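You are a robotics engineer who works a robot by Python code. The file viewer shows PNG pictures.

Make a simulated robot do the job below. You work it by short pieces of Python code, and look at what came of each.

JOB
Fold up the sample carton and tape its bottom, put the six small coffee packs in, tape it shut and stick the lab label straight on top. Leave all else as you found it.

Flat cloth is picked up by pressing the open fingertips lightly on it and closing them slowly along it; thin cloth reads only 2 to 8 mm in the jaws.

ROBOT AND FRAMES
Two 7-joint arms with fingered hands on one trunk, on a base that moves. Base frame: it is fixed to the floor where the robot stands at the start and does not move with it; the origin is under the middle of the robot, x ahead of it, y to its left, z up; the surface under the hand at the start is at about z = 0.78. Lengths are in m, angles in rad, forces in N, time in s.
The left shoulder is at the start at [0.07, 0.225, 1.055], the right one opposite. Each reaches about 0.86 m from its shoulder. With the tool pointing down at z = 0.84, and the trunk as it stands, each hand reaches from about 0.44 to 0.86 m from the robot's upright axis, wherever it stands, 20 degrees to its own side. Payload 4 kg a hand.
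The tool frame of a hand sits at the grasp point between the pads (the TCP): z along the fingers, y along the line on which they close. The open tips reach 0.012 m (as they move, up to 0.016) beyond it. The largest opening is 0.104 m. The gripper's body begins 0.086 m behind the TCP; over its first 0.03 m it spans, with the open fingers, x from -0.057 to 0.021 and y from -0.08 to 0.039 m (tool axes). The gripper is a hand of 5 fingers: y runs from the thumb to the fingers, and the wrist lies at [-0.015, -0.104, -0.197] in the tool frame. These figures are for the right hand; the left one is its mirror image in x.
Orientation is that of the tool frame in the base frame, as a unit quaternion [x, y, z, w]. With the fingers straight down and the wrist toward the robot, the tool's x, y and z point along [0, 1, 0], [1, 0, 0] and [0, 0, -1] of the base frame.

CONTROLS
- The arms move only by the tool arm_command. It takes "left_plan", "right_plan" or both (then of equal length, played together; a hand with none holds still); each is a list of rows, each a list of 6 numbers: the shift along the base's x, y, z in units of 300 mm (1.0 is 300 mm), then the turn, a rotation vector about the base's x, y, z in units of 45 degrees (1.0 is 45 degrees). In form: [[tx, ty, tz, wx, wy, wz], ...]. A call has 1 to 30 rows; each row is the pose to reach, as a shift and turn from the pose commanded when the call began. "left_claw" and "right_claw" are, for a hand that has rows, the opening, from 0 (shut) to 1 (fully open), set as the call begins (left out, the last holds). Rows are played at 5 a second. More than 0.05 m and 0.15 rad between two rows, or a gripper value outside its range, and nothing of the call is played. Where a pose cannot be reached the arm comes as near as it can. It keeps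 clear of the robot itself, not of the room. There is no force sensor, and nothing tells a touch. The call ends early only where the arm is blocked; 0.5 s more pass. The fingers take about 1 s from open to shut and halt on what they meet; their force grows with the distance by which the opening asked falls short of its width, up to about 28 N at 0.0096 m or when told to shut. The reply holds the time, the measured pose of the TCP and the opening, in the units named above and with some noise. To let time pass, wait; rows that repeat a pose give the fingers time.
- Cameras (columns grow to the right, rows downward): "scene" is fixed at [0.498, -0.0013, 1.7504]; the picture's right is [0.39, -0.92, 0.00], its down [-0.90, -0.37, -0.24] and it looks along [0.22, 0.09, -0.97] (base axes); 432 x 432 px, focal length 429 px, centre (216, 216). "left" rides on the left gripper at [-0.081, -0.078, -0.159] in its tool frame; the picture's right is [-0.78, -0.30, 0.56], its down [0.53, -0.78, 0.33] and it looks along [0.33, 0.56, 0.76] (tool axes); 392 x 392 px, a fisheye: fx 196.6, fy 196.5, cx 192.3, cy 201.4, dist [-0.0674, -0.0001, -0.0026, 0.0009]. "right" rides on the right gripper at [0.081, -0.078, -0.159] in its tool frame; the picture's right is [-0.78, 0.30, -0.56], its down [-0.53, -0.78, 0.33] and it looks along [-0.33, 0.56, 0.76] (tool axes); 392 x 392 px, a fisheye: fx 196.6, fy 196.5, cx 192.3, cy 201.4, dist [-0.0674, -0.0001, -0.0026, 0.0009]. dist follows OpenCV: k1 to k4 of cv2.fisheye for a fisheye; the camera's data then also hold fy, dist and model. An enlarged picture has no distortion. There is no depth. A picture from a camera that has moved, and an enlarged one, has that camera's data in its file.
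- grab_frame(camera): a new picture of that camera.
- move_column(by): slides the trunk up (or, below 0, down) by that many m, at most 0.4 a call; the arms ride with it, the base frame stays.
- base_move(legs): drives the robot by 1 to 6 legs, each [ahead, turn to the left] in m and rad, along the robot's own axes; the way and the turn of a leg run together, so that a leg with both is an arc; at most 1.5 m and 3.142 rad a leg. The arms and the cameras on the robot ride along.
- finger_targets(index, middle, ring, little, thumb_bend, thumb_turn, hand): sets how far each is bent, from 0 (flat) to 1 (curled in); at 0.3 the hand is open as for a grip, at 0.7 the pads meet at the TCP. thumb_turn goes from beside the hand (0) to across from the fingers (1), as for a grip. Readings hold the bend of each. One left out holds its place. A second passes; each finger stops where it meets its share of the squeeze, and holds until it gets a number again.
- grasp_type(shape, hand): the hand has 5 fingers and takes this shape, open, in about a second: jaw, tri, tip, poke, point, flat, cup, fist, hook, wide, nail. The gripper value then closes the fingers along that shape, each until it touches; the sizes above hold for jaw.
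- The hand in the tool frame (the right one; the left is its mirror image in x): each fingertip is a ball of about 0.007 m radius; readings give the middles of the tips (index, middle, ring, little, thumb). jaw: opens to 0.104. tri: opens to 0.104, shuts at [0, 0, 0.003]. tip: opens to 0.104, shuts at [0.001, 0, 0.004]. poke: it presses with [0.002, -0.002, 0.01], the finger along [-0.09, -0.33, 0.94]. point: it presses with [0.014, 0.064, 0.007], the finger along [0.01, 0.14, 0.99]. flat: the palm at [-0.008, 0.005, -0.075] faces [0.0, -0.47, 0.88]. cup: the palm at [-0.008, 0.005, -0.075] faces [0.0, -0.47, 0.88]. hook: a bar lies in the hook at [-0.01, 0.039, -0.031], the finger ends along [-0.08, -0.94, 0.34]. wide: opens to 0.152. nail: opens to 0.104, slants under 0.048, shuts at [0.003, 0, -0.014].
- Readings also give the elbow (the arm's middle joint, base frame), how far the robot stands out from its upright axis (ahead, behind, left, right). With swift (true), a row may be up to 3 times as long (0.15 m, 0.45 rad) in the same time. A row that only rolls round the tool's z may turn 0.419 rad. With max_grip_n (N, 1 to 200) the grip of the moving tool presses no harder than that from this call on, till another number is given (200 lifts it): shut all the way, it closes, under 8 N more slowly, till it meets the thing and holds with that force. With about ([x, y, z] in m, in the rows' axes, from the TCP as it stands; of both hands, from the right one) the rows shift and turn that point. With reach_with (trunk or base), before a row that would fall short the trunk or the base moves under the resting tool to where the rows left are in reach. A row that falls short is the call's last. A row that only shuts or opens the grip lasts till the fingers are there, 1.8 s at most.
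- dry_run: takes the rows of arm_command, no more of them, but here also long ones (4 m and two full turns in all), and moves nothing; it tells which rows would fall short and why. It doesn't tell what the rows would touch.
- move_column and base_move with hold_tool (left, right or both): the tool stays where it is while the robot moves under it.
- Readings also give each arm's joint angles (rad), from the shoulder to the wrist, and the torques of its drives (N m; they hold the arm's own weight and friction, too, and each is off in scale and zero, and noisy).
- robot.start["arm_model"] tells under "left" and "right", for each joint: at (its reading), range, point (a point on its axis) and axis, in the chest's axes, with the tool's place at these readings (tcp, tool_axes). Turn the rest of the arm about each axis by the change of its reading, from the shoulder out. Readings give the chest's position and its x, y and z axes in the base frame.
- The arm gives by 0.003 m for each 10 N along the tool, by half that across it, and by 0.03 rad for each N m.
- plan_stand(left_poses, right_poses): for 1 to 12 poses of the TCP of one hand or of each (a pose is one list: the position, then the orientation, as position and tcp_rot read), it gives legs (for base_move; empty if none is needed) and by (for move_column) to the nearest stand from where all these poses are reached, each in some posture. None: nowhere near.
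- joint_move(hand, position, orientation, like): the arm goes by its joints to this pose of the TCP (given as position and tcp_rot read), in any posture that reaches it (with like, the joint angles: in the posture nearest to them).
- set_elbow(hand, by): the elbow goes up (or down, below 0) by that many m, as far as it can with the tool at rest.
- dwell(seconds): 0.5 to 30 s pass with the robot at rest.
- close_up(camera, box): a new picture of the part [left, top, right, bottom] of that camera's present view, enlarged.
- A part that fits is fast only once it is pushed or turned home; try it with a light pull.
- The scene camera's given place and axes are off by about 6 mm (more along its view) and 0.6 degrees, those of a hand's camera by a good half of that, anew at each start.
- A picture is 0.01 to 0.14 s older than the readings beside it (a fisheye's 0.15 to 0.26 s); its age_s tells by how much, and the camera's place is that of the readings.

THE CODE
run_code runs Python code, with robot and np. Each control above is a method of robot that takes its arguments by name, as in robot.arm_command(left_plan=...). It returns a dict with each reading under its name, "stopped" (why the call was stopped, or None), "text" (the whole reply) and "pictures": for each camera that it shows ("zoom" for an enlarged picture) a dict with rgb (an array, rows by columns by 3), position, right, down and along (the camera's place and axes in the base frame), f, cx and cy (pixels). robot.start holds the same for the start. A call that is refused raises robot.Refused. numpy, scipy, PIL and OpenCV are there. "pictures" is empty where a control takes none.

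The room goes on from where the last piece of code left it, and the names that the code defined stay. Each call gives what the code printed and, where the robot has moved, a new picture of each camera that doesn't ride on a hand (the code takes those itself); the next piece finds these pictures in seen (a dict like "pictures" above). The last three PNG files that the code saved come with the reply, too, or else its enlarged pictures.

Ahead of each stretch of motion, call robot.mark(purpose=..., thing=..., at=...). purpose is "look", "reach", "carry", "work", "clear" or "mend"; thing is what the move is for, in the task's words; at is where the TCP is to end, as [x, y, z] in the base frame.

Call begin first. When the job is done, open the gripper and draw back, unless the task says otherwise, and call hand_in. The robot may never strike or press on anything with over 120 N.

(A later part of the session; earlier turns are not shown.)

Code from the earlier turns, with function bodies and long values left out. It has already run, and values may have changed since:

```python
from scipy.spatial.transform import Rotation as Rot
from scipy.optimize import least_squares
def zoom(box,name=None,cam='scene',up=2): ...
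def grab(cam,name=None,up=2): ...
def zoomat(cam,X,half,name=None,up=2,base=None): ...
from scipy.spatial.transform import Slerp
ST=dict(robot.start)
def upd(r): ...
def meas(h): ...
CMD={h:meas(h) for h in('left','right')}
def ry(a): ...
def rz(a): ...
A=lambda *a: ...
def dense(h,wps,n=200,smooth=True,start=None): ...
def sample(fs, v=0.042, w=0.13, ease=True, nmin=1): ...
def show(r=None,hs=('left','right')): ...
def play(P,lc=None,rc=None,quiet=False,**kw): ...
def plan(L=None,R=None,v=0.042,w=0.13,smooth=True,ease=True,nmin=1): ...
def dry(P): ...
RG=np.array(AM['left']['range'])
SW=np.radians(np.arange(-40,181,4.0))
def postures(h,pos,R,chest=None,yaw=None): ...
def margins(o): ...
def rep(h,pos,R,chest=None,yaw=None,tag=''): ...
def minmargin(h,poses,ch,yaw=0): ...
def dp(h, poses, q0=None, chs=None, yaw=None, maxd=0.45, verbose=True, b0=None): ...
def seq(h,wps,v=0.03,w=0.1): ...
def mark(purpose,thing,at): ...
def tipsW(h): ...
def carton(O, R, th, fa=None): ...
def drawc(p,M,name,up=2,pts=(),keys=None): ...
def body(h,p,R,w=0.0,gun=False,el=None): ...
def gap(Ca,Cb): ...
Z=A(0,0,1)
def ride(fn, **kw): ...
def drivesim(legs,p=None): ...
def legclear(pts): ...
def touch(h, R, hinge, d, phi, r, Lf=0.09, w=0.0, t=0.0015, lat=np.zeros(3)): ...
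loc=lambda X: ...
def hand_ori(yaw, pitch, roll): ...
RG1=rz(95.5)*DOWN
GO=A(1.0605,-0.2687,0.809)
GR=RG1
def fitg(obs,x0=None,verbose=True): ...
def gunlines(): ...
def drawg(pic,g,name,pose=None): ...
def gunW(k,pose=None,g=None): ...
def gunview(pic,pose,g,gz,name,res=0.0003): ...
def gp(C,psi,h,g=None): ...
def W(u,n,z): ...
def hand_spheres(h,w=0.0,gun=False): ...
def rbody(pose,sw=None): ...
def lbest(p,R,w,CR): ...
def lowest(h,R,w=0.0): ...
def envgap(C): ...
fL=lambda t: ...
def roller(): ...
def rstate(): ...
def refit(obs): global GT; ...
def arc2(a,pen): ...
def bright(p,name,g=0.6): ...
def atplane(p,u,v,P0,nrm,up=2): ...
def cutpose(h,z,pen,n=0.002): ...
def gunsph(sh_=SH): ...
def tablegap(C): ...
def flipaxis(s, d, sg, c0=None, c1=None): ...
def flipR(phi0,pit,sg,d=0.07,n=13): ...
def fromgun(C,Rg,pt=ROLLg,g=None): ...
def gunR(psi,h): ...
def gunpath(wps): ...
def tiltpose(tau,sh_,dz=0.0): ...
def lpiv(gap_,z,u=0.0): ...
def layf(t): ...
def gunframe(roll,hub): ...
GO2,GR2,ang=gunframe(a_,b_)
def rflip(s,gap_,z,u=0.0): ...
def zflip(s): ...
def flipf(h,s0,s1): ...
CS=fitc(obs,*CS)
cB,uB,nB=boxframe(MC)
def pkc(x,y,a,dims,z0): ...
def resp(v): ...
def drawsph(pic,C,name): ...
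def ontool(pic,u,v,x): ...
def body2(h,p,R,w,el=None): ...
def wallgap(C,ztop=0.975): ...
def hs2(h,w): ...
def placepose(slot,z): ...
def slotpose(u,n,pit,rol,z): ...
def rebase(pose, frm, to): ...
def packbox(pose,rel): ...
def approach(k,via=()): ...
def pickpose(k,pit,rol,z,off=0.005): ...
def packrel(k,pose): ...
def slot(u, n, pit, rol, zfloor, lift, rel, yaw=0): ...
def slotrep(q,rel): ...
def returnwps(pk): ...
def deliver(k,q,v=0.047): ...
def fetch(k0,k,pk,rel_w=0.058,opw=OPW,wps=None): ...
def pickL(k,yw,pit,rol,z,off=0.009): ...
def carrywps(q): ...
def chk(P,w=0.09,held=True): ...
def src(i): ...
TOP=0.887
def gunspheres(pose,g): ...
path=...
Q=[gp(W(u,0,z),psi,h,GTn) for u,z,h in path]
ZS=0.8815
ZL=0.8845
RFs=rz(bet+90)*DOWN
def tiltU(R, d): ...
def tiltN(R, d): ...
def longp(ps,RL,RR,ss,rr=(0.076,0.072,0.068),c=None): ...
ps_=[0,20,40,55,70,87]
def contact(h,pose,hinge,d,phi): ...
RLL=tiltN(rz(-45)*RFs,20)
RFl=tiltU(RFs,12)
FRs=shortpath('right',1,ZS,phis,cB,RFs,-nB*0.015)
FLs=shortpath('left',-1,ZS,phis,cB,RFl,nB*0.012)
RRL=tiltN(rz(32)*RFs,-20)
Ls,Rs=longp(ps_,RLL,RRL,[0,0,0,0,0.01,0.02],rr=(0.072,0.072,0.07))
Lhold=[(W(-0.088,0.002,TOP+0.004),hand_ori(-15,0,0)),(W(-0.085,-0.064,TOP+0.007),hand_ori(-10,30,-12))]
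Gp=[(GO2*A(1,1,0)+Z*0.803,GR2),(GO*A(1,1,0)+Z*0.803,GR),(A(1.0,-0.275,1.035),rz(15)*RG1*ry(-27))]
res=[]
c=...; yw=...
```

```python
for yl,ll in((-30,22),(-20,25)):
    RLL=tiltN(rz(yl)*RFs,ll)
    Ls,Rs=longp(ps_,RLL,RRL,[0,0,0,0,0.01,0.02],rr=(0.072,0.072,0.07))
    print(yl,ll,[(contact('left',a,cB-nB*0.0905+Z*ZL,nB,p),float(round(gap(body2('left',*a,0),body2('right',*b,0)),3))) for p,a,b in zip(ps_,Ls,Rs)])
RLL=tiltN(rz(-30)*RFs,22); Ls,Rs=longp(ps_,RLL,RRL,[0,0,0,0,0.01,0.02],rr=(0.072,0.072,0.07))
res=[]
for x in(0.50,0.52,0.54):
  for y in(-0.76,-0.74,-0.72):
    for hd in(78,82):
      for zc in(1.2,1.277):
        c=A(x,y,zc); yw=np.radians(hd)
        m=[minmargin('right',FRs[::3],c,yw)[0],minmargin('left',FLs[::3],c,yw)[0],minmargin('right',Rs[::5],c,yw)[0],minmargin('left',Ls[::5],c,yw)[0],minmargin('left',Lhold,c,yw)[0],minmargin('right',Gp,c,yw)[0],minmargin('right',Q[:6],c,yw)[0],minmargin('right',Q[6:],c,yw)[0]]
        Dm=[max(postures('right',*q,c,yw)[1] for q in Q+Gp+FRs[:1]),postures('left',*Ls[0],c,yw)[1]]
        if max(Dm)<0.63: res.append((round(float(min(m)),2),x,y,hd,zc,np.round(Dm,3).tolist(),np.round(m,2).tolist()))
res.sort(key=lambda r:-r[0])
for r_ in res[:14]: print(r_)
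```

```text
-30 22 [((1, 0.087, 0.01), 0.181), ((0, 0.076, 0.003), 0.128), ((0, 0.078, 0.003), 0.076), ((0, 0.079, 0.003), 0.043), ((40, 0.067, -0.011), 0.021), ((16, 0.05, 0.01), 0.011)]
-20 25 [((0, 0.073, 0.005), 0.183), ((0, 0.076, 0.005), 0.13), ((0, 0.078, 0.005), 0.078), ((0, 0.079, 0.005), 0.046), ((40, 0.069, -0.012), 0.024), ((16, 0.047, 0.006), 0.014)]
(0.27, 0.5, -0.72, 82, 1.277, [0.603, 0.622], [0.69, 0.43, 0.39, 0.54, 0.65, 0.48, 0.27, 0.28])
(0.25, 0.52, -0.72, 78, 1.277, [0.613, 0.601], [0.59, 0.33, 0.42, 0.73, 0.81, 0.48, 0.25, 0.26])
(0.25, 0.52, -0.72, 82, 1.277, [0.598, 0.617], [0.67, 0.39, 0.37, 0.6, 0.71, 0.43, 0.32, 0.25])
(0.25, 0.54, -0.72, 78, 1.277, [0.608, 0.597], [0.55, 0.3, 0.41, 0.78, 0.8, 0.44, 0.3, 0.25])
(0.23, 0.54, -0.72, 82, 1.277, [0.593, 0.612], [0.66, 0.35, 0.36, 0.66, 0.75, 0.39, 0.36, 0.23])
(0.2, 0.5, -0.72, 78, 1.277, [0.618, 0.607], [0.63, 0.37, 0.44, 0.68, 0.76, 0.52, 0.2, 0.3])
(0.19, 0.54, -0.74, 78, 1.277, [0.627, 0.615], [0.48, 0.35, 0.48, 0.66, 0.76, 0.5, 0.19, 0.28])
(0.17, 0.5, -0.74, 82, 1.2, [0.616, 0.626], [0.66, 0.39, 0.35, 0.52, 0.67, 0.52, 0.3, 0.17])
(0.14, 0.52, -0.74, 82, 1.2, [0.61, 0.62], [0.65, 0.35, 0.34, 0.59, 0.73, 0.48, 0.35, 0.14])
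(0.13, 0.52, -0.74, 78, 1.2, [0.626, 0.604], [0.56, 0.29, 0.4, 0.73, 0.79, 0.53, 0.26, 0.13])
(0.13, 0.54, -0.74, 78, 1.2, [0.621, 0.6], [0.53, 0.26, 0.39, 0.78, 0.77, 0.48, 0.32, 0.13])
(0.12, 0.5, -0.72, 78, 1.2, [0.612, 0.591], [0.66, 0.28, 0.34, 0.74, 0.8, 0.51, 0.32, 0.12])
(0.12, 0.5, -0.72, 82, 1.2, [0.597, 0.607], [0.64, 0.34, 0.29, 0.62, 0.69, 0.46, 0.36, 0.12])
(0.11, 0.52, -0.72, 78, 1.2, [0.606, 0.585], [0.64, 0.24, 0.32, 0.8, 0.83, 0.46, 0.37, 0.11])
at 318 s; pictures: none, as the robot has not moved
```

```python
GOAL=A(0.53,-0.727,np.radians(80)); B0=np.array(ST['robot x, y, heading'])
TLs=(W(-0.17,0.0,1.075),RFl); TRs=(W(0.035,0.075,1.085),RFs)
print(np.hypot(*(TRs[0][:2]-GOAL[:2])),gap(body('left',*TLs),body('right',*TRs)))
TL_=rebase(TLs,GOAL,B0); TR_=rebase(TRs,GOAL,B0); print(TL_[0],TR_[0]); rep('left',*TL_); rep('right',*TR_)
p0,R0=CMD['left']; sl=Slerp([0,1],Rot.concatenate([R0,TL_[1]]))
wl=[(p0+Z*0.05,R0),(A(p0[0],p0[1],0.99),R0),(A(p0[0]-0.025,p0[1]+0.02,1.05),sl(0.25)),TL_]
fL=dense('left',wl); fR0=dense('right',[TR_])
P=sample({'left':fL,'right':lambda t:fR0(np.clip((t-0.1)/0.9,0,1))},0.047,0.14)
print([round(float(min(wallgap(body2('left',*q,0.094)).values())),3) for q in P['left']])
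print([round(float(min(wallgap(body2('right',*q,0.0)).values())),3) for q in P['right']])
print([round(float(gap(body('left',*a,0.09),body('right',*b))),3) for a,b in zip(P['left'],P['right'])])
dp('left',P['left'],q0=ST['left_joint angles']); dp('right',P['right'],q0=ST['right_joint angles']); dry(P)
for half in(38,42,46):
    def f(v):
        legs=[[0,v[0]],[v[1],np.radians(2*half)],[0,v[2]]]; return drivesim(legs)[-1]-GOAL
    v=least_squares(f,[-1.3,1.05,1.9]).x; legs=[[0,float(v[0])],[float(v[1]),float(np.radians(2*half))],[0,float(v[2])]]; print(half,np.round(legs,3).tolist(),legclear(drivesim(legs)))
```

```text
0.5941314265726293 0.09905698416963221
[ 0.6076 -0.0847  1.075 ] [ 0.5922 -0.3024  1.085 ]
 l D0.29  | q6- sw -8..140(152) best 8 m0.18 [ 0.4 -0.  -0.4  2.3  0.3 -1.8  0. ] | q6+ sw 20..140(124) best 32 m0.18 [ 0.6  0.3 -0.6  2.3 -2.7  1.7 -2.8]
 r D0.43  | q6- sw -8..144(80) best 112 m0.54 [ 1.9  0.5 -2.   1.8  1.2 -1.5  1.9] | q6+ sw -8..144(80) best 112 m0.54 [ 1.9  0.5 -2.   1.8 -2.   1.5 -1.2]
[0.016, 0.016, 0.016, 0.016, 0.019, 0.029, 0.046, 0.061, 0.068, 0.073, 0.078, 0.084, 0.09, 0.095, 0.099, 0.101]
[0.18, 0.175, 0.168, 0.162, 0.156, 0.15, 0.144, 0.138, 0.133, 0.127, 0.122, 0.117, 0.113, 0.109, 0.106, 0.105]
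[0.146, 0.136, 0.129, 0.126, 0.123, 0.123, 0.134, 0.101, 0.062, 0.035, 0.034, 0.061, 0.071, 0.074, 0.089, 0.099]
left margin 0.18
   0 72 [ 1.04  0.35 -1.42  1.51  0.62 -1.26  1.14]
   2 72 [ 1.11  0.37 -1.38  1.6   0.69 -1.36  1.13]
   5 72 [ 1.21  0.39 -1.32  1.68  0.79 -1.48  1.11]
   7 72 [ 1.25  0.45 -1.28  1.85  0.82 -1.52  1.1 ]
   10 72 [ 1.23  0.55 -1.25  2.07  0.78 -1.46  1.05]
   12 72 [ 1.19  0.62 -1.24  2.2   0.74 -1.39  1.  ]
   15 72 [ 1.13  0.71 -1.22  2.33  0.68 -1.3   0.94]
right margin 0.21
   0 8 [ 0.15  0.23  0.51  1.86  1.78 -1.43 -1.08]
   2 8 [ 0.1   0.2   0.47  2.03  1.52 -1.27 -0.84]
   5 16 [ 0.08  0.29  0.23  2.24  0.93 -1.09 -0.21]
   7 28 [ 0.19  0.47 -0.05  2.3   0.51 -1.17  0.37]
   10 52 [ 0.71  0.69 -0.66  2.21  0.34 -1.57  1.1 ]
   12 68 [ 1.14  0.68 -1.09  2.05  0.55 -1.75  1.46]
   15 88 [ 1.55  0.56 -1.53  1.79  0.93 -1.76  1.76]
16 rows: every row is in reach
left fingertips at the last pose, as now bent (base frame): [[0.614, -0.131, 1.081], [0.63, -0.128, 1.081], [0.646, -0.122, 1.085], [0.659, -0.111, 1.097], [0.594, -0.04, 1.062]]
right fingertips at the last pose, as now bent (base frame): [[0.598, -0.3, 1.082], [0.582, -0.308, 1.081], [0.566, -0.313, 1.085], [0.552, -0.319, 1.098], [0.593, -0.31, 1.088]]
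38 [[0.0, -1.237], [1.022, 1.326], [0.0, 1.994]] 0.29976515561648504
42 [[0.0, -1.307], [1.039, 1.466], [0.0, 1.924]] 0.31346225890631785
46 [[0.0, -1.376], [1.059, 1.606], [0.0, 1.854]] 0.32645022766806986
at 318 s; pictures: scene
```

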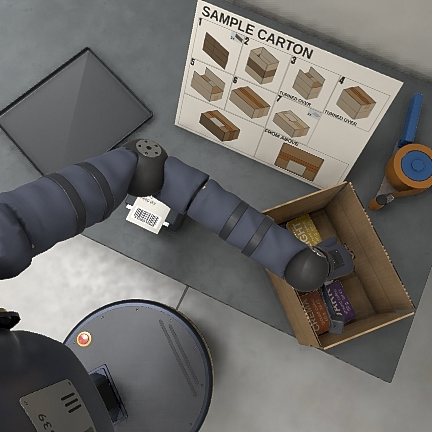

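```python
TLs=(W(-0.135,-0.03,1.055),RFl)
TL_=rebase(TLs,GOAL,B0); print(TL_[0]); rep('left',*TL_)
p0,R0=CMD['left']; sl=Slerp([0,1],Rot.concatenate([R0,TL_[1]]))
wl=[(p0+Z*0.05,R0),(A(p0[0],p0[1],0.985),R0),(A(p0[0]-0.012,p0[1]+0.025,1.038),sl(0.25)),TL_]
fL=dense('left',wl); fR0=dense('right',[TR_])
P=sample({'left':fL,'right':lambda t:fR0(np.clip((t-0.1)/0.9,0,1))},0.047,0.14)
g1=[round(float(min(wallgap(body2('left',*q,0.094)).values())),3) for q in P['left']]; print(g1)
g2=[round(float(gap(body('left',*a,0.09),body('right',*b))),3) for a,b in zip(P['left'],P['right'])]; print(g2)
r=dry(P)
for rad in (0.37,0.39):
    def f(v):
        legs=[[0,v[0]],[v[1],0],[rad*v[2],v[2]],[0,v[3]]]; return np.r_[drivesim(legs)[-1]-GOAL,v[2]-np.radians(84)]
    v=least_squares(f,[-1.0,0.5,1.5,1.5]).x; legs=[[0,float(v[0])],[float(v[1]),0],[float(rad*v[2]),float(v[2])],[0,float(v[3])]]; print(rad,np.round(legs,3).tolist(),legclear(drivesim(legs)))
if 'every row' in r['text'] and min(g1)>0.01 and min(g2)>0.025:
    mark('clear','coffee pack FILTER',A(p0[0],p0[1],0.985))
    play({'left':[CMD['left']]*2+P['left'][:1]},lc=0.094/0.104,quiet=True,max_grip_n=200)
    print(ST['left_grip_width'])
    play({h:P[h][1:] for h in P})
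    print(ST['stands out'])
    SC=grab('scene'); zs=zoomat('scene',A(*cB[:2],0.85),90,'z.png'); gl=grab('left','l.png')
```

```text
[ 0.6462 -0.11    1.055 ]
 l D0.33  | q6- sw -12..136(152) best 16 m0.34 [ 0.5  0.1 -0.4  2.2  0.4 -1.6  0.1] | q6+ sw 28..136(112) best 52 m0.34 [ 0.8  0.6 -0.9  2.2 -2.5  1.4 -2.6]
[0.016, 0.016, 0.016, 0.016, 0.018, 0.026, 0.04, 0.053, 0.056, 0.058, 0.06, 0.061, 0.062, 0.062, 0.061, 0.061]
[0.146, 0.136, 0.128, 0.125, 0.122, 0.122, 0.139, 0.11, 0.077, 0.052, 0.045, 0.059, 0.088, 0.086, 0.087, 0.089]
16 rows: every row is in reach
left fingertips at the last pose, as now bent (base frame): [[0.653, -0.157, 1.061], [0.668, -0.153, 1.061], [0.684, -0.148, 1.065], [0.698, -0.137, 1.077], [0.633, -0.065, 1.042]]
right fingertips at the last pose, as now bent (base frame): [[0.598, -0.3, 1.082], [0.582, -0.308, 1.081], [0.566, -0.313, 1.085], [0.552, -0.319, 1.098], [0.593, -0.31, 1.088]]
0.37 [[0.0, -0.93], [0.521, 0.0], [0.542, 1.466], [0.0, 1.548]] 0.3612118491961851
0.39 [[0.0, -0.951], [0.494, 0.0], [0.572, 1.466], [0.0, 1.568]] 0.36037381979658445
0.0937
left [ 0.6455 -0.1113  1.0554] err mm [-0.7 -1.3  0.4] deg [-0.  -0.2 -0.1] grip 0.0937 q [1.04, 0.689, -1.15, 2.176, 0.677, -1.208, 0.78] elb [0.74, 0.3064, 1.1454]
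right [ 0.5916 -0.3028  1.085 ] err mm [-0.6 -0.4  0. ] deg [ 0.1  0.  -0.1] grip 0.0 q [0.698, -0.215, -0.215, 1.796, -0.572, -2.011, 0.515] elb [0.3675, -0.126, 1.044]
t 323.5 chest [0.2388, 0.1746, 1.2769] base [0.2404, 0.1763, -0.687] stopped None
[0.618, 0.27, 0.495, 0.308]
at 324 s; pictures: scene, z.png, l.png
```

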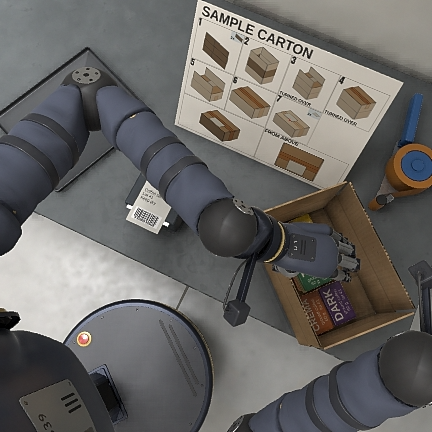

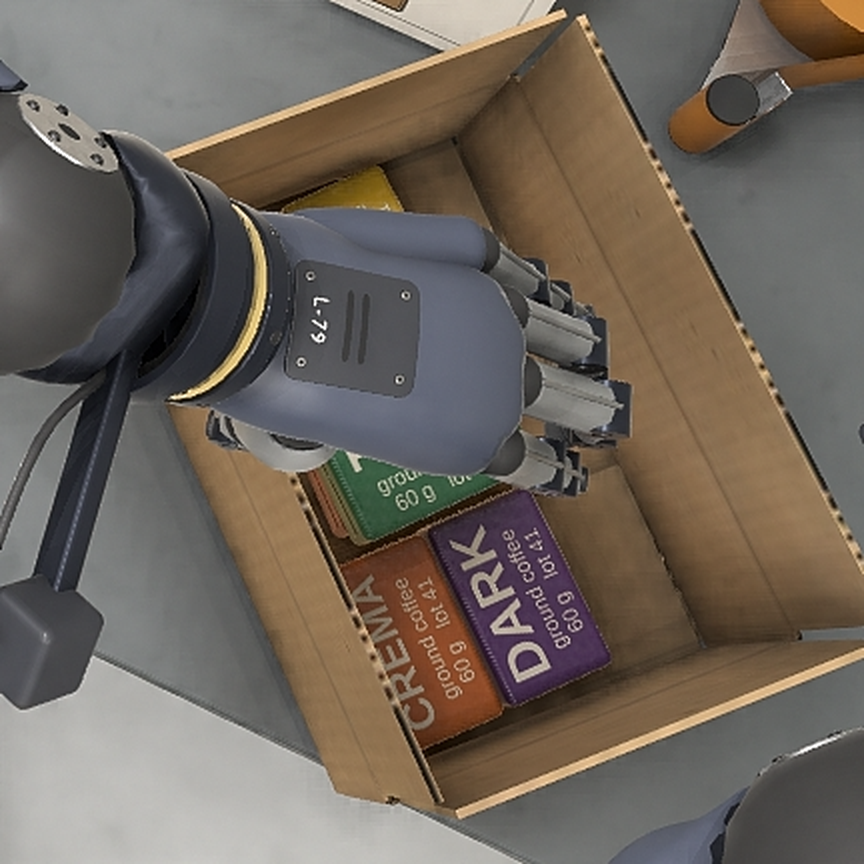

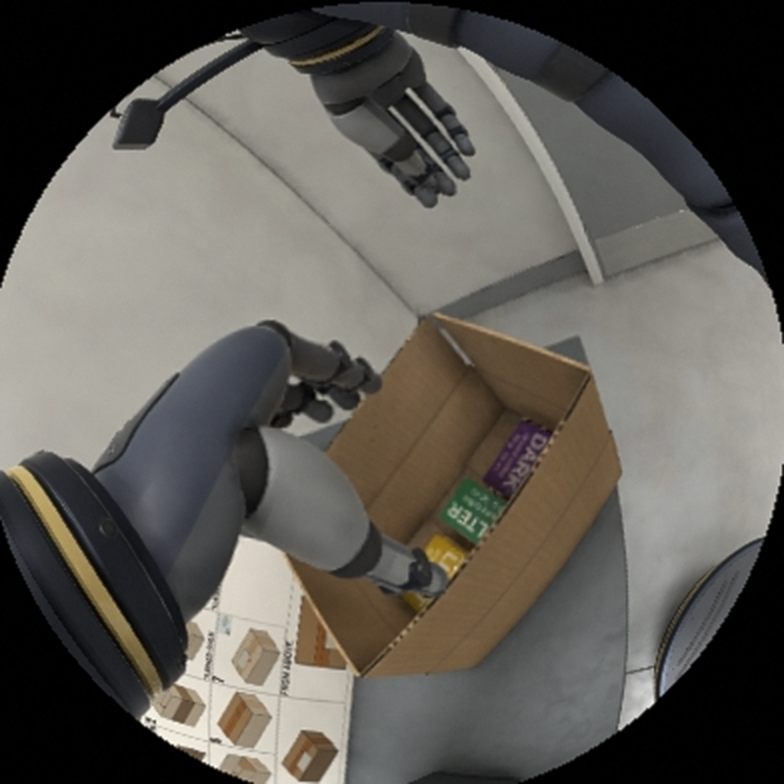

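```python
rad=0.38
def f(v):
    legs=[[0,v[0]],[v[1],0],[rad*v[2],v[2]],[0,v[3]]]; return np.r_[drivesim(legs)[-1]-GOAL,v[2]-np.radians(84)]
v=least_squares(f,[-1.0,0.5,1.5,1.5]).x; legs=[[0,float(v[0])],[float(v[1]),0],[float(rad*v[2]),float(v[2])],[0,float(v[3])]]; print(np.round(legs,3).tolist(),legclear(drivesim(legs)))
mark('reach','sample carton (top flaps) and tape tool',TLs[0])
ride(robot.base_move,legs=legs)
ch=np.array(ST['chest position']); yawB=ST['robot x, y, heading'][2]
SC=grab('scene'); zs=zoomat('scene',A(*cB[:2],0.92),110,'z.png'); gl=grab('left','l.png'); gr=grab('right','r.png')
```

```text
[[0.0, -0.94], [0.508, 0.0], [0.557, 1.466], [0.0, 1.558]] 0.3609506281838043
left [ 0.5925 -0.2304  1.0552] err mm [0. 0. 0.] deg [0. 0. 0.] grip 0.0937 q [1.037, 0.688, -1.148, 2.175, 0.679, -1.211, 0.78] elb [0.1832, -0.3552, 1.1497]
right [ 0.7861 -0.1832  1.0855] err mm [0. 0. 0.] deg [0. 0. 0.] grip 0.0 q [0.696, -0.213, -0.215, 1.799, -0.572, -2.009, 0.513] elb [0.7436, -0.4639, 1.0425]
t 336.4 chest [0.5465, -0.7243, 1.2771] base [0.5503, -0.7248, 1.404] stopped None
at 336 s; pictures: scene, z.png, l.png, r.png
```

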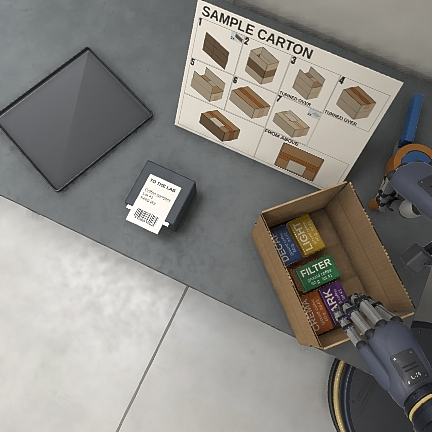

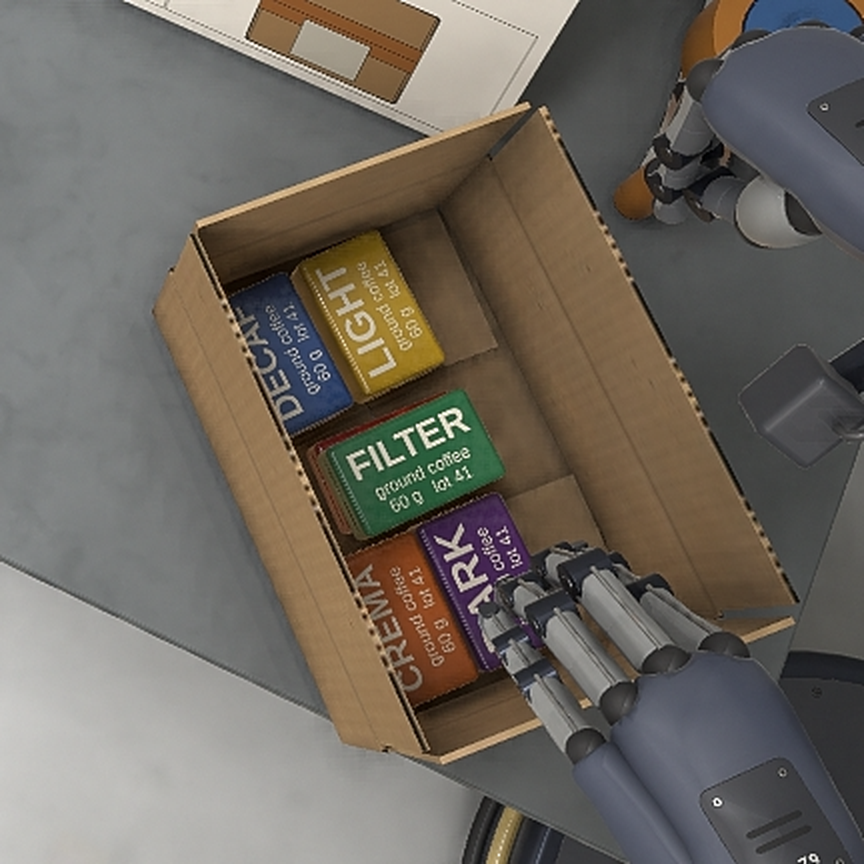

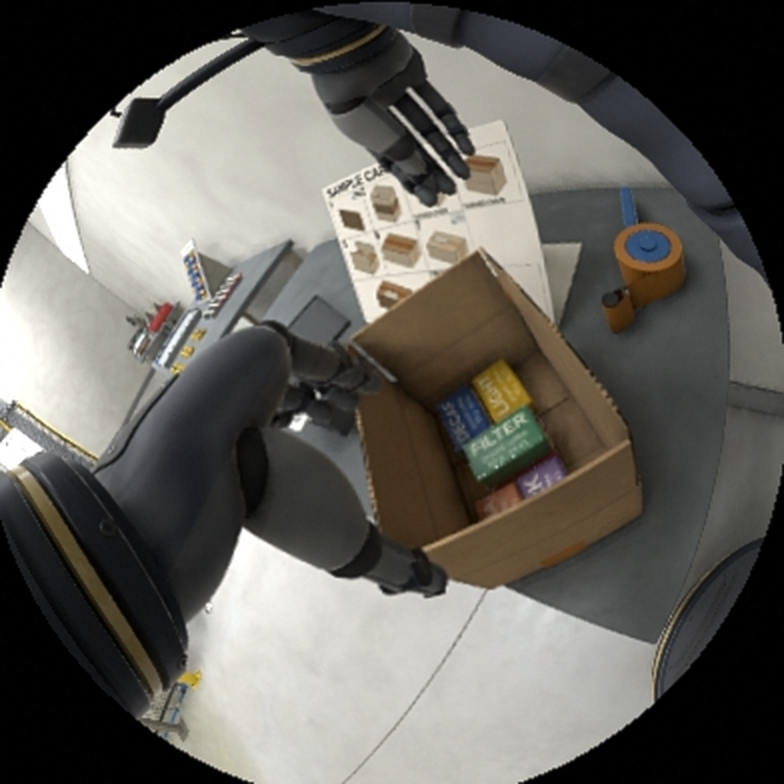

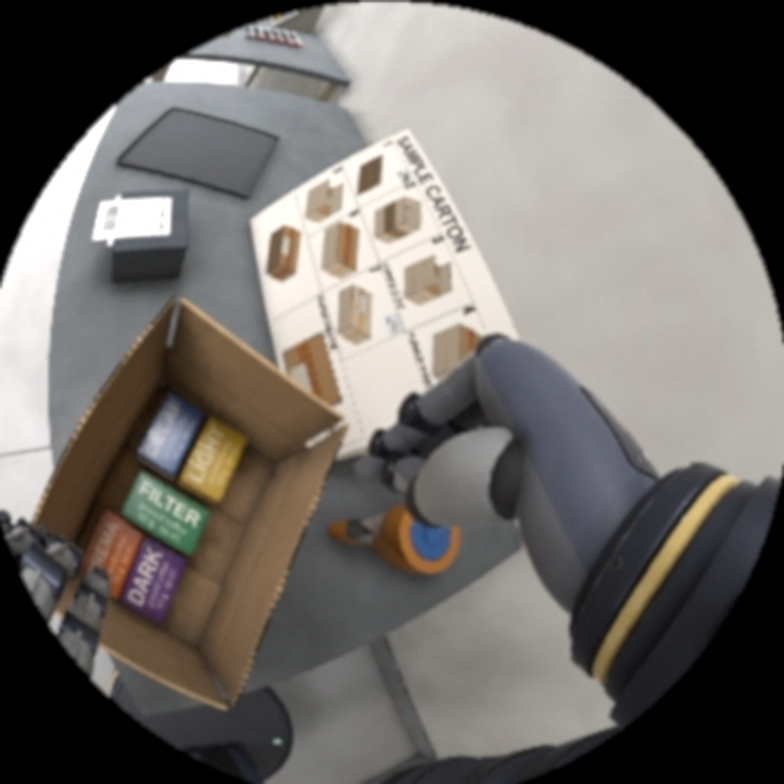

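```python
M=carton(*CS); ks=['TSn','BSn','BLn','TLn','BS']
drawc(zs,M,'a.png',keys=ks); drawc(gl,M,'b.png',keys=ks); drawc(gr,M,'c.png',keys=ks)
for k in ks: print(k,[loc(x).tolist() for x in M[k]])
```

```text
TSn [[0.134, -0.086, 0.881], [0.127, 0.087, 0.88], [0.128, 0.088, 0.97], [0.135, -0.086, 0.971]]
BSn [[-0.134, 0.087, 0.88], [-0.127, -0.086, 0.882], [-0.129, -0.086, 0.972], [-0.136, 0.088, 0.97]]
BLn [[-0.124, -0.089, 0.885], [0.131, -0.089, 0.884], [0.131, -0.09, 0.975], [-0.124, -0.09, 0.976]]
TLn [[0.124, 0.09, 0.882], [-0.131, 0.09, 0.883], [-0.13, 0.093, 0.974], [0.125, 0.093, 0.973]]
BS [[-0.134, 0.09, 0.88], [-0.127, -0.089, 0.882], [-0.127, -0.09, 0.786], [-0.134, 0.089, 0.784]]
at 336 s; pictures: a.png, b.png, c.png
```

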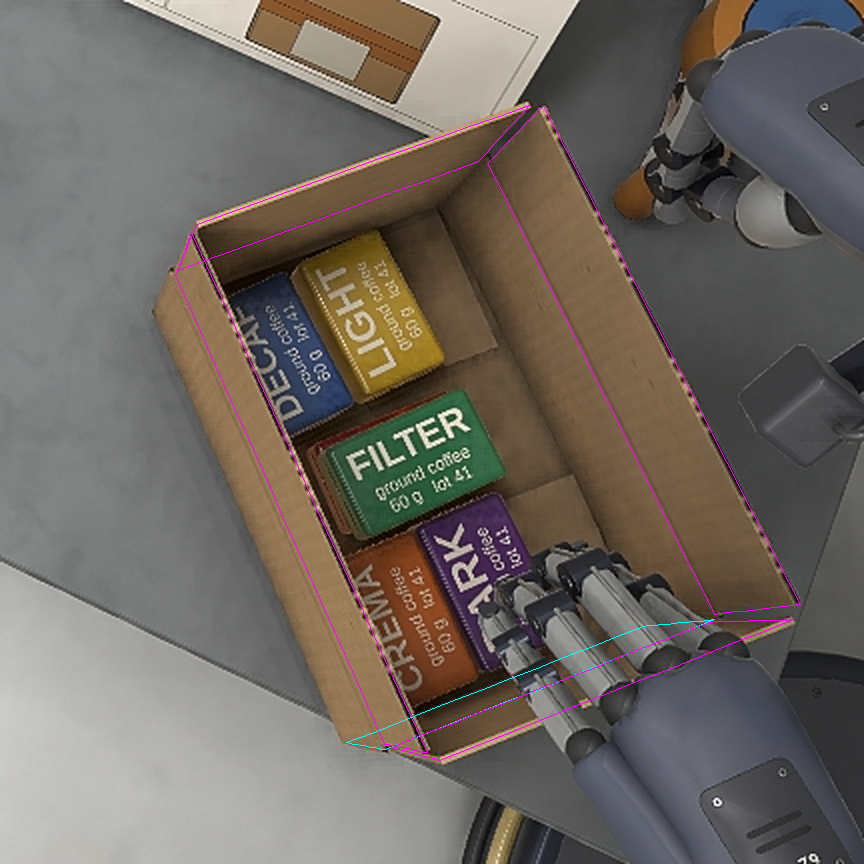

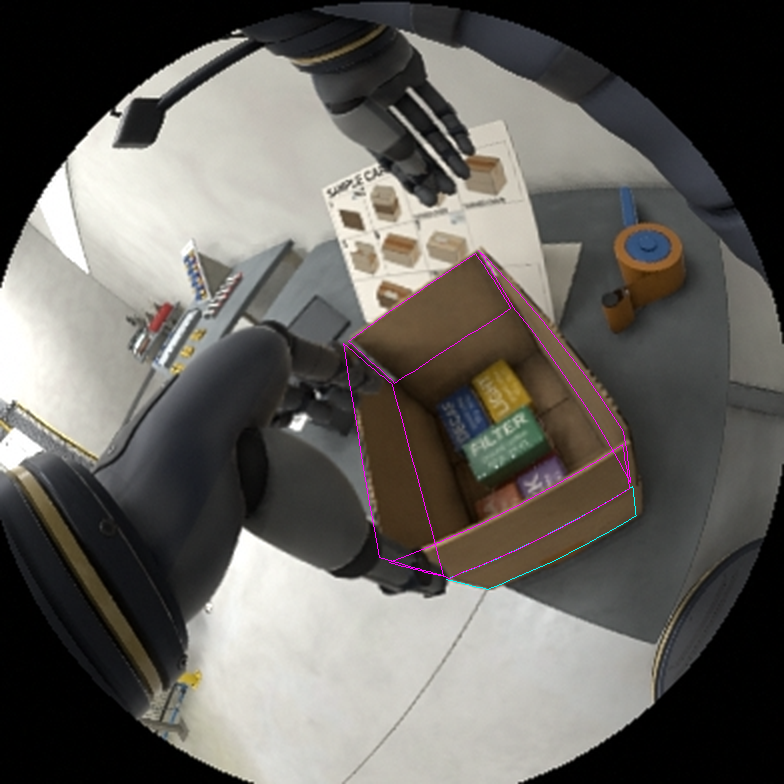

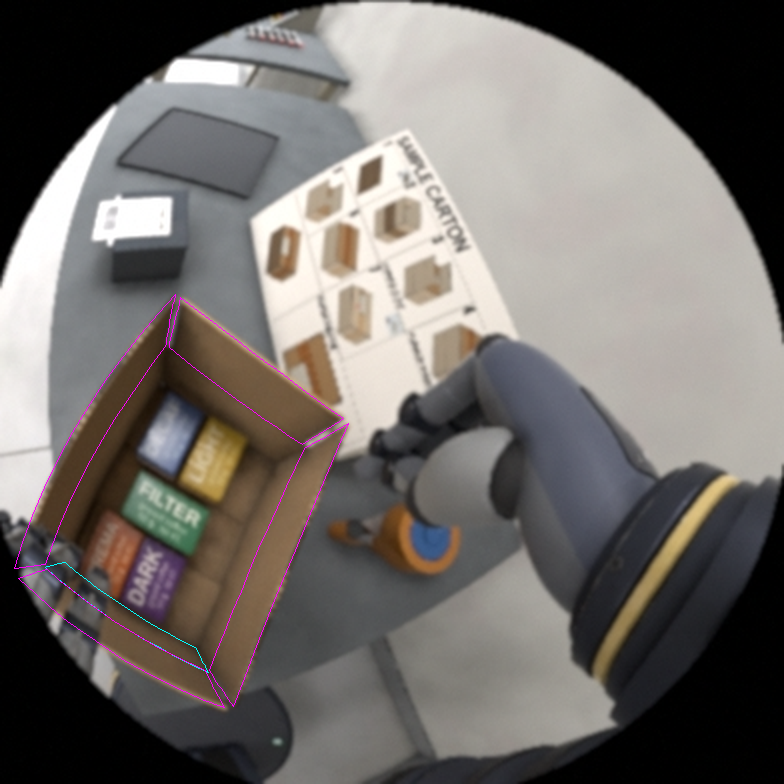

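```python
phis=np.array([0,15,30,45,60,75,90,105,118,127.])
def shortp(h,sg,phis,R,lat): return [(touch(h,R,cB+sg*uB*0.130+Z*ZS,-sg*uB,p,np.interp(p,[0,45,90,130],[0.074,0.068,0.06,0.058]),lat=lat)-Z*np.interp(p,[45,90],[0,0.002]),R) for p in phis]
FRs=shortp('right',1,phis,RFs,-nB*0.012); FLs=shortp('left',-1,phis,RFl,nB*0.012)
apL=[(FLs[0][0]-uB*0.026+Z*0.05,RFl),(FLs[0][0]-uB*0.012,RFl)]; apR=[(FRs[0][0]-uB*0.01+nB*0.012+Z*0.085,RFs),(FRs[0][0]+uB*0.02+Z*0.04,RFs),(FRs[0][0]+uB*0.012,RFs)]
P0=plan(L=apL,R=apR,v=0.04)
P1=sample({'left':dense('left',FLs,start=apL[-1]),'right':dense('right',FRs,start=apR[-1])},v=0.016)
print([round(float(min(wallgap(body2('left',*q,0.094*max(0,1-i/5))).values())),3) for i,q in enumerate(P0['left'])])
print([round(float(min(wallgap(body2('right',*q,0.0)).values())),3) for q in P0['right']])
r=dry({h:P0[h]+P1[h] for h in P0})
for h in P0: dp(h,P0[h]+P1[h],q0=ST[h+'_joint angles'])
for (u,z,h),q in zip(path,Q): rep('right',*q,tag='%.3f %.3f %d'%(u,z,h))
```

```text
[0.075, 0.066, 0.049, 0.036, 0.028, 0.02, 0.007, 0.001]
[0.098, 0.096, 0.079, 0.061, 0.045, 0.033, 0.018, 0.009]
21 rows: every row is in reach
left fingertips at the last pose, as now bent (base frame): [[0.697, -0.184, 0.867], [0.685, -0.172, 0.867], [0.672, -0.16, 0.871], [0.659, -0.152, 0.888], [0.618, -0.255, 0.845]]
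right fingertips at the last pose, as now bent (base frame): [[0.735, -0.092, 0.854], [0.75, -0.102, 0.853], [0.763, -0.113, 0.857], [0.775, -0.122, 0.87], [0.747, -0.091, 0.86]]
left margin 0.17
   0 52 [ 0.76  0.57 -0.86  2.22  0.6  -1.38  0.59]
   3 52 [ 0.62  0.62 -0.92  2.35  0.45 -1.35  0.65]
   6 52 [ 0.54  0.62 -0.99  2.25  0.34 -1.21  0.64]
   10 52 [ 0.62  0.54 -1.03  2.11  0.36 -1.17  0.63]
   13 52 [ 0.67  0.47 -1.07  1.95  0.35 -1.1   0.62]
   16 52 [ 0.66  0.42 -1.11  1.82  0.32 -1.    0.62]
   20 52 [ 0.61  0.41 -1.14  1.73  0.26 -0.89  0.63]
right margin 0.09
   0 -8 [ 0.72 -0.3  -0.12  1.71 -0.66 -1.91  0.46]
   3 -8 [ 0.9  -0.27 -0.03  1.21 -0.59 -1.63  0.62]
   6 -8 [ 0.94 -0.24 -0.    0.88 -0.58 -1.36  0.76]
   10 -8 [ 0.8  -0.27 -0.07  1.08 -0.6  -1.44  0.76]
   13 -8 [ 0.69 -0.3  -0.14  1.21 -0.62 -1.49  0.79]
   16 -8 [ 0.61 -0.3  -0.18  1.21 -0.63 -1.44  0.85]
   20 -8 [ 0.59 -0.28 -0.18  1.1  -0.64 -1.32  0.92]
0.160 0.824 13 r D0.60  | q6- sw -24..116(144) best 48 m0.34 [ 1.1  0.4 -0.8  0.8  1.5 -1.4 -2.7] | q6+ sw -24..140(168) best 80 m0.80 [ 1.3  0.5 -1.4  0.8 -1.1  1.2  0.4]
0.130 0.824 14 r D0.57  | q6- sw -28..119(152) best 52 m0.48 [ 1.1  0.4 -0.8  1.1  1.6 -1.4 -2.5] | q6+ sw -24..136(164) best 92 m0.94 [ 1.4  0.5 -1.6  1.1 -0.9  1.   0.5]
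0.138 0.880 17 r D0.56  | q6- sw -12..124(140) best 56 m0.57 [ 1.2  0.5 -0.9  1.2  1.6 -1.4 -2.4] | q6+ sw -12..136(152) best 92 m0.95 [ 1.5  0.6 -1.6  1.2 -1.   1.   0.6]
0.060 0.893 12 r D0.52  | q6- sw 4..119(120) best 68 m0.76 [ 1.3  0.6 -1.1  1.4  1.8 -1.2 -2.2] | q6+ sw 4..136(136) best 88 m0.99 [ 1.5  0.6 -1.5  1.4 -1.1  1.   0.8]
-0.060 0.893 12 r D0.43  | q6- sw 8..128(124) best 59 m0.71 [ 1.1  0.5 -1.   1.8  1.5 -1.2 -1.8] | q6+ sw 8..140(136) best 59 m0.71 [ 1.1  0.5 -1.   1.8 -1.6  1.2  1.3]
-0.130 0.897 20 r D0.36  | q6- sw 12..152(144) best 44 m0.42 [ 0.9  0.3 -0.8  2.1  1.1 -1.5 -1.6] | q6+ sw 12..152(144) best 44 m0.42 [ 0.9  0.3 -0.8  2.1 -2.1  1.5  1.5]
-0.147 0.877 75 r D0.40  | q6- sw 16..88(76) best 28 m0.24 [ 0.4 -0.1 -1.6  1.9 -0.5 -1.8 -1.8] | q6+ sw 16..88(28) best 24 m0.19 [ 0.4 -0.1 -1.6  1.9  2.6  1.7  1.3]
-0.135 0.829 75 r D0.42  | q6- sw 12..92(84) best 32 m0.34 [ 0.4 -0.  -1.7  1.8 -0.4 -1.7 -1.6] | q6+ sw 12..40(32) best 24 m0.25 [ 0.3 -0.  -1.6  1.8  2.6  1.6  1.4]
-0.145 0.829 27 r D0.34  | q6- sw 4..152(152) best 28 m0.37 [ 0.5  0.1 -0.9  2.1  0.6 -1.6 -1.8] | q6+ sw 4..132(132) best 32 m0.37 [ 0.6  0.2 -0.9  2.1 -2.5  1.6  1.4]
at 336 s; pictures: scene
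```

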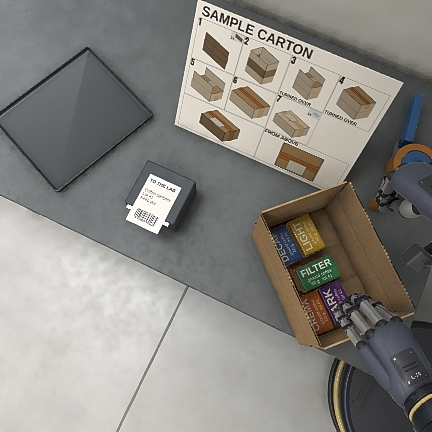

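```python
def elbow_at(h,pose,sw):
    o,D=postures(h,*pose); i=np.abs(np.degrees(SW)-sw).argmin(); return o['el'][i]
for sw in(-8,16,40):
    out=[]
    for a,b in list(zip(FLs,FRs))[::3]:
        CL_=body2('left',*a,0,el=elbow_at('left',a,52)); CR_=body2('right',*b,0,el=elbow_at('right',b,sw))
        out.append((round(float(gap(CL_,CR_)),3),round(wallgap(CR_)['TL'],3),round(float(elbow_at('right',b,sw)[2]),3)))
    print(sw,out)
print([(sw,elbow_at('right',CMD['right'],sw).round(3).tolist()) for sw in(-8,16,40)])
```

```text
-8 [(0.098, 0.059, 1.088), (0.03, 0.046, 1.049), (0.001, 0.043, 1.028), (0.012, 0.028, 1.025)]
16 [(0.124, 0.059, 1.091), (0.059, 0.046, 1.053), (0.038, 0.043, 1.032), (0.044, 0.03, 1.029)]
40 [(0.148, 0.059, 1.116), (0.073, 0.046, 1.084), (0.044, 0.043, 1.062), (0.048, 0.04, 1.056)]
[(-8, [0.717, -0.467, 1.044]), (16, [0.815, -0.454, 1.051]), (40, [0.902, -0.444, 1.097])]
at 336 s; pictures: none, as the robot has not moved
```

```python
mark('reach','sample carton (short flaps)',FRs[0][0])
r=upd(robot.set_elbow(hand='right',by=0.07)); print(r['text'][:300]); show()
```

```text
time: 336.9
left_position: [0.5932, -0.2296, 1.0547]
left_tcp_rot: [0.374, 0.921, 0.097, 0.039]
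left_grip_width: 0.0937
left_shape: jaw
left_bend: [0.33, 0.34, 0.34, 0.34, 0.34, 0.98]
left_fingertips: [[-0.0061, 0.0539, 0.0041], [0.011, 0.0536, 0.0042], [0.028, 0.054, -0.0002], [0.0426, 0.0538, -0.0
left [ 0.5932 -0.2296  1.0547] err mm [ 0.7  0.8 -0.5] deg [0. 0. 0.] grip 0.0937 q [1.037, 0.688, -1.148, 2.175, 0.679, -1.211, 0.78] elb [0.1832, -0.3552, 1.1497]
right [ 0.7865 -0.1834  1.0856] err mm [ 0.4 -0.2  0.1] deg [0.  0.  0.1] grip 0.0 q [0.696, -0.213, -0.215, 1.799, -0.572, -2.009, 0.513] elb [0.7425, -0.4648, 1.0434]
t 336.9 chest [0.5477, -0.725, 1.2767] base [0.5503, -0.7247, 1.406] stopped None
at 337 s; pictures: scene
```

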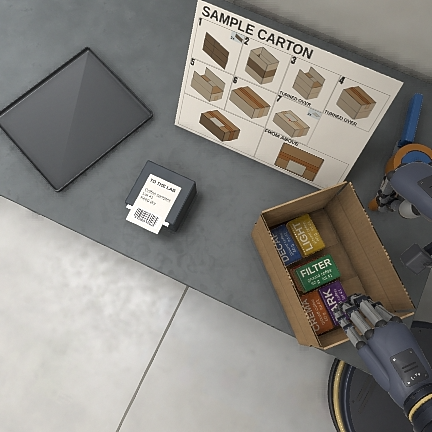

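```python
print(r['text'][-500:])
o,D=postures('right',*CMD['right']); m=margins(o)[0]
for i,s in enumerate(np.degrees(SW)):
    if -20<=s<=80 and i%2==0: print(round(s),round(m[i],2),o['Q'][0,i].round(2),o['el'][i].round(3))
print()
o,D=postures('right',*apR[1]); m=margins(o)[0]
for i,s in enumerate(np.degrees(SW)):
    if -20<=s<=80 and i%2==0: print(round(s),round(m[i],2),o['Q'][0,i].round(2),o['el'][i].round(3))
```

```text
int angles: [0.696, -0.213, -0.215, 1.799, -0.572, -2.009, 0.513]
right_joint torques: [15.19, -4.07, -1.01, 4.26, -0.21, 0.9, -0.08]
right_elbow: [0.7425, -0.4648, 1.0434]
right hand out of reach, approached as far as the arm can: row 1
trunk travel left (down, up): [-0.771, 0.169]
robot x, y, heading: [0.5503, -0.7247, 1.406]
stands out: [0.618, 0.27, 0.494, 0.308]
chest position: [0.5477, -0.725, 1.2767]
chest axes: [[0.1676, 0.9859, -0.0004], [-0.9859, 0.1676, 0.0001], [0.0001, 0.0004, 1.0]]
-16 -0.0 [ 0.67 -0.4  -0.05  1.8  -0.79 -1.88  0.34] [ 0.685 -0.471  1.051]
-8 0.05 [ 0.68 -0.3  -0.14  1.8  -0.68 -1.96  0.43] [ 0.717 -0.467  1.044]
0 -0.01 [ 0.7  -0.19 -0.23  1.8  -0.55 -2.02  0.53] [ 0.75  -0.463  1.042]
8 -0.07 [ 0.73 -0.09 -0.31  1.8  -0.42 -2.07  0.64] [ 0.783 -0.458  1.044]
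16 -0.1 [ 0.76  0.01 -0.4   1.8  -0.27 -2.11  0.76] [ 0.815 -0.454  1.051]
24 -0.13 [ 0.81  0.1  -0.5   1.8  -0.12 -2.13  0.89] [ 0.846 -0.45   1.062]
32 -0.13 [ 0.86  0.19 -0.59  1.8   0.03 -2.14  1.03] [ 0.876 -0.446  1.078]
40 -0.12 [ 0.93  0.28 -0.7   1.8   0.18 -2.13  1.16] [ 0.902 -0.443  1.097]
48 -0.09 [ 1.01  0.36 -0.82  1.8   0.33 -2.1   1.29] [ 0.926 -0.44   1.12 ]
56 -0.05 [ 1.1   0.42 -0.94  1.8   0.47 -2.05  1.41] [ 0.946 -0.438  1.147]
64 0.01 [ 1.2   0.48 -1.07  1.8   0.6  -2.    1.51] [ 0.963 -0.436  1.175]
72 0.08 [ 1.31  0.52 -1.22  1.8   0.72 -1.93  1.61] [ 0.975 -0.435  1.206]
80 0.16 [ 1.43  0.55 -1.37  1.8   0.83 -1.85  1.69] [ 0.983 -0.434  1.238]

-16 0.1 [ 0.98 -0.3   0.13  0.9  -0.7  -1.37  0.68] [ 0.733 -0.407  1.117]
-8 0.16 [ 0.98 -0.24  0.01  0.9  -0.58 -1.41  0.73] [ 0.75  -0.407  1.114]
0 0.22 [ 0.98 -0.18 -0.12  0.9  -0.46 -1.44  0.78] [ 0.767 -0.406  1.113]
8 0.28 [ 0.99 -0.12 -0.24  0.9  -0.35 -1.46  0.84] [ 0.784 -0.405  1.114]
16 0.34 [ 1.01 -0.07 -0.37  0.9  -0.23 -1.48  0.9 ] [ 0.8   -0.404  1.117]
24 0.39 [ 1.03 -0.01 -0.49  0.9  -0.11 -1.49  0.96] [ 0.816 -0.402  1.123]
32 0.44 [ 1.07  0.04 -0.62  0.9   0.01 -1.49  1.03] [ 0.831 -0.4    1.131]
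40 0.49 [ 1.1   0.08 -0.75  0.9   0.13 -1.49  1.09] [ 0.845 -0.398  1.141]
48 0.53 [ 1.15  0.12 -0.88  0.9   0.25 -1.48  1.15] [ 0.857 -0.396  1.153]
56 0.55 [ 1.19  0.16 -1.01  0.9   0.37 -1.46  1.21] [ 0.867 -0.394  1.166]
64 0.57 [ 1.25  0.19 -1.15  0.9   0.49 -1.43  1.27] [ 0.875 -0.391  1.18 ]
72 0.61 [ 1.3   0.21 -1.29  0.9   0.6  -1.4   1.32] [ 0.882 -0.389  1.196]
80 0.62 [ 1.36  0.22 -1.43  0.9   0.72 -1.36  1.37] [ 0.886 -0.386  1.212]
at 337 s; pictures: none, as the robot has not moved
```

```python
apL=[(FLs[0][0]-uB*0.03+Z*0.05,RFl),(FLs[0][0]-uB*0.018,RFl)]; apR=[(FRs[0][0]-uB*0.01+nB*0.012+Z*0.085,RFs),(FRs[0][0]+uB*0.022+Z*0.04,RFs),(FRs[0][0]+uB*0.014,RFs)]
P0=plan(L=apL,R=apR,v=0.04); r=dry(P0)
if 'every row' in r['text']:
    mark('reach','sample carton (short flaps)',apR[-1][0])
    play(P0,lc=0.0)
    o,D=postures('right',*CMD['right']); i=np.linalg.norm(o['el']-np.array(ST['right_elbow']),axis=1).argmin(); print('swivel',np.degrees(SW[i]))
    gl=grab('left','l.png'); gr=grab('right','r.png')
```

```text
8 rows: every row is in reach
left fingertips at the last pose, as now bent (base frame): [[0.628, -0.254, 0.963], [0.616, -0.242, 0.963], [0.603, -0.23, 0.967], [0.59, -0.222, 0.983], [0.549, -0.326, 0.941]]
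right fingertips at the last pose, as now bent (base frame): [[0.805, -0.021, 0.952], [0.82, -0.031, 0.951], [0.833, -0.042, 0.955], [0.845, -0.052, 0.968], [0.817, -0.02, 0.958]]
left [ 0.5899 -0.2854  0.9657] err mm [ 4.2  2.3 10.2] deg [ 1.6 -1.8 -0.2] grip 0.0474 q [0.773, 0.733, -1.267, 2.257, 0.297, -1.087, 0.895] elb [0.1638, -0.4011, 1.0984]
right [ 0.8096 -0.0283  0.9566] err mm [-0.2 -2.2  1.1] deg [ 0.1 -0.1 -0.2] grip 0.0 q [0.976, -0.024, -0.497, 0.88, -0.14, -1.428, 0.995] elb [0.8113, -0.4124, 1.104]
t 339.0 chest [0.5469, -0.7275, 1.2771] base [0.5503, -0.7248, 1.404] stopped None
swivel 24.000000000000004
at 340 s; pictures: scene, l.png, r.png
```

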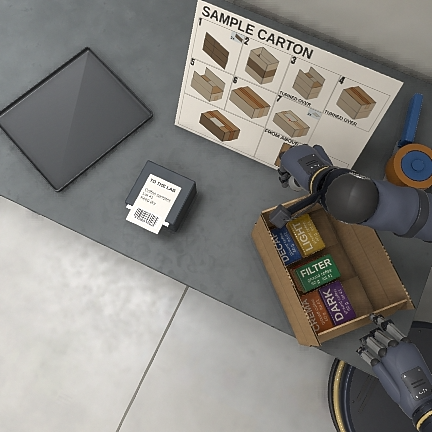

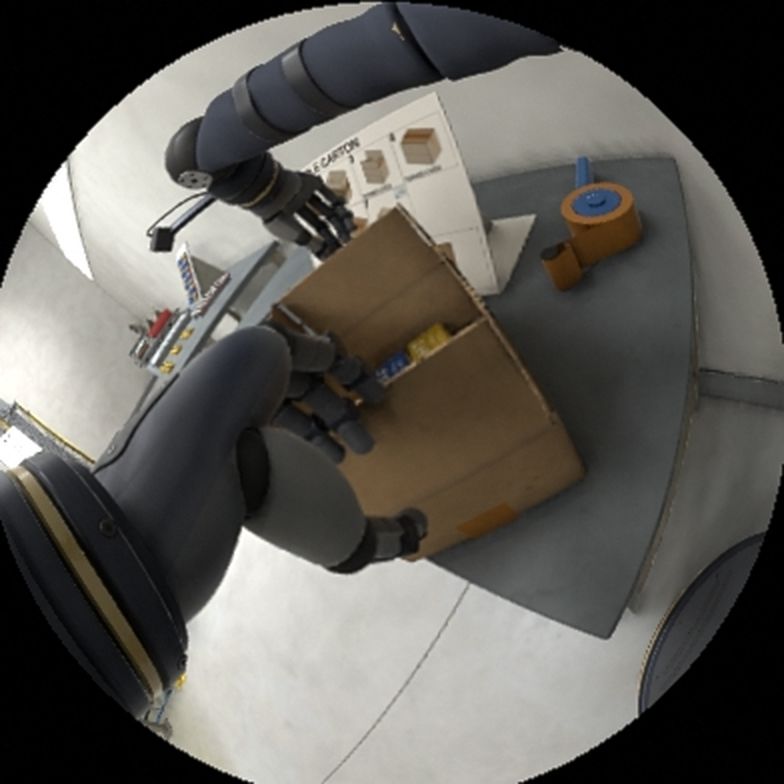

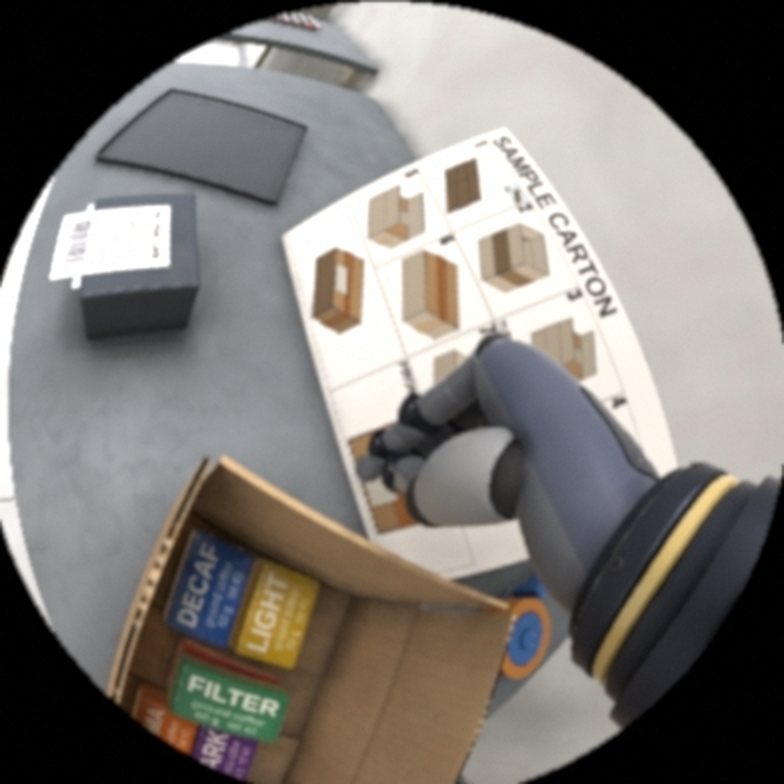

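```python
r=upd(robot.grab_frame(camera='scene')); print(ST['left_bend'],ST['left_fingertips'],ST['left_grip_width']); print([loc(x).tolist() for x in tipsW('left')]); show(hs=('left',))
gl=grab('left'); SC=grab('scene'); zs=zoomat('scene',A(*cB[:2],0.92),110)
drawc(zs,M,'a.png',keys=ks); zl=zoom([110,110,310,310],'b.png',cam='left'); drawc(zl,M,'b.png',keys=ks,pts=tipsW('left'))
```

```text
[0.39, 0.57, 0.56, 0.6, 0.53, 1.0] [[-0.0068, 0.0475, 0.0032], [0.0103, 0.0233, 0.0038], [0.0264, 0.0248, 0.0001], [0.0418, 0.0232, -0.0113], [-0.0001, -0.0275, 0.003]] 0.0474
[[-0.119, 0.02, 0.974], [-0.142, 0.003, 0.968], [-0.142, -0.013, 0.972], [-0.146, -0.028, 0.982], [-0.192, 0.013, 0.956]]
left [ 0.5899 -0.2854  0.9657] err mm [ 4.2  2.3 10.2] deg [ 1.6 -1.8 -0.2] grip 0.0474 q [0.773, 0.733, -1.267, 2.257, 0.297, -1.087, 0.895] elb [0.1638, -0.4011, 1.0984]
t 339.0 chest [0.5469, -0.7275, 1.2771] base [0.5503, -0.7248, 1.404] stopped None
at 343 s; pictures: a.png, b.png
```

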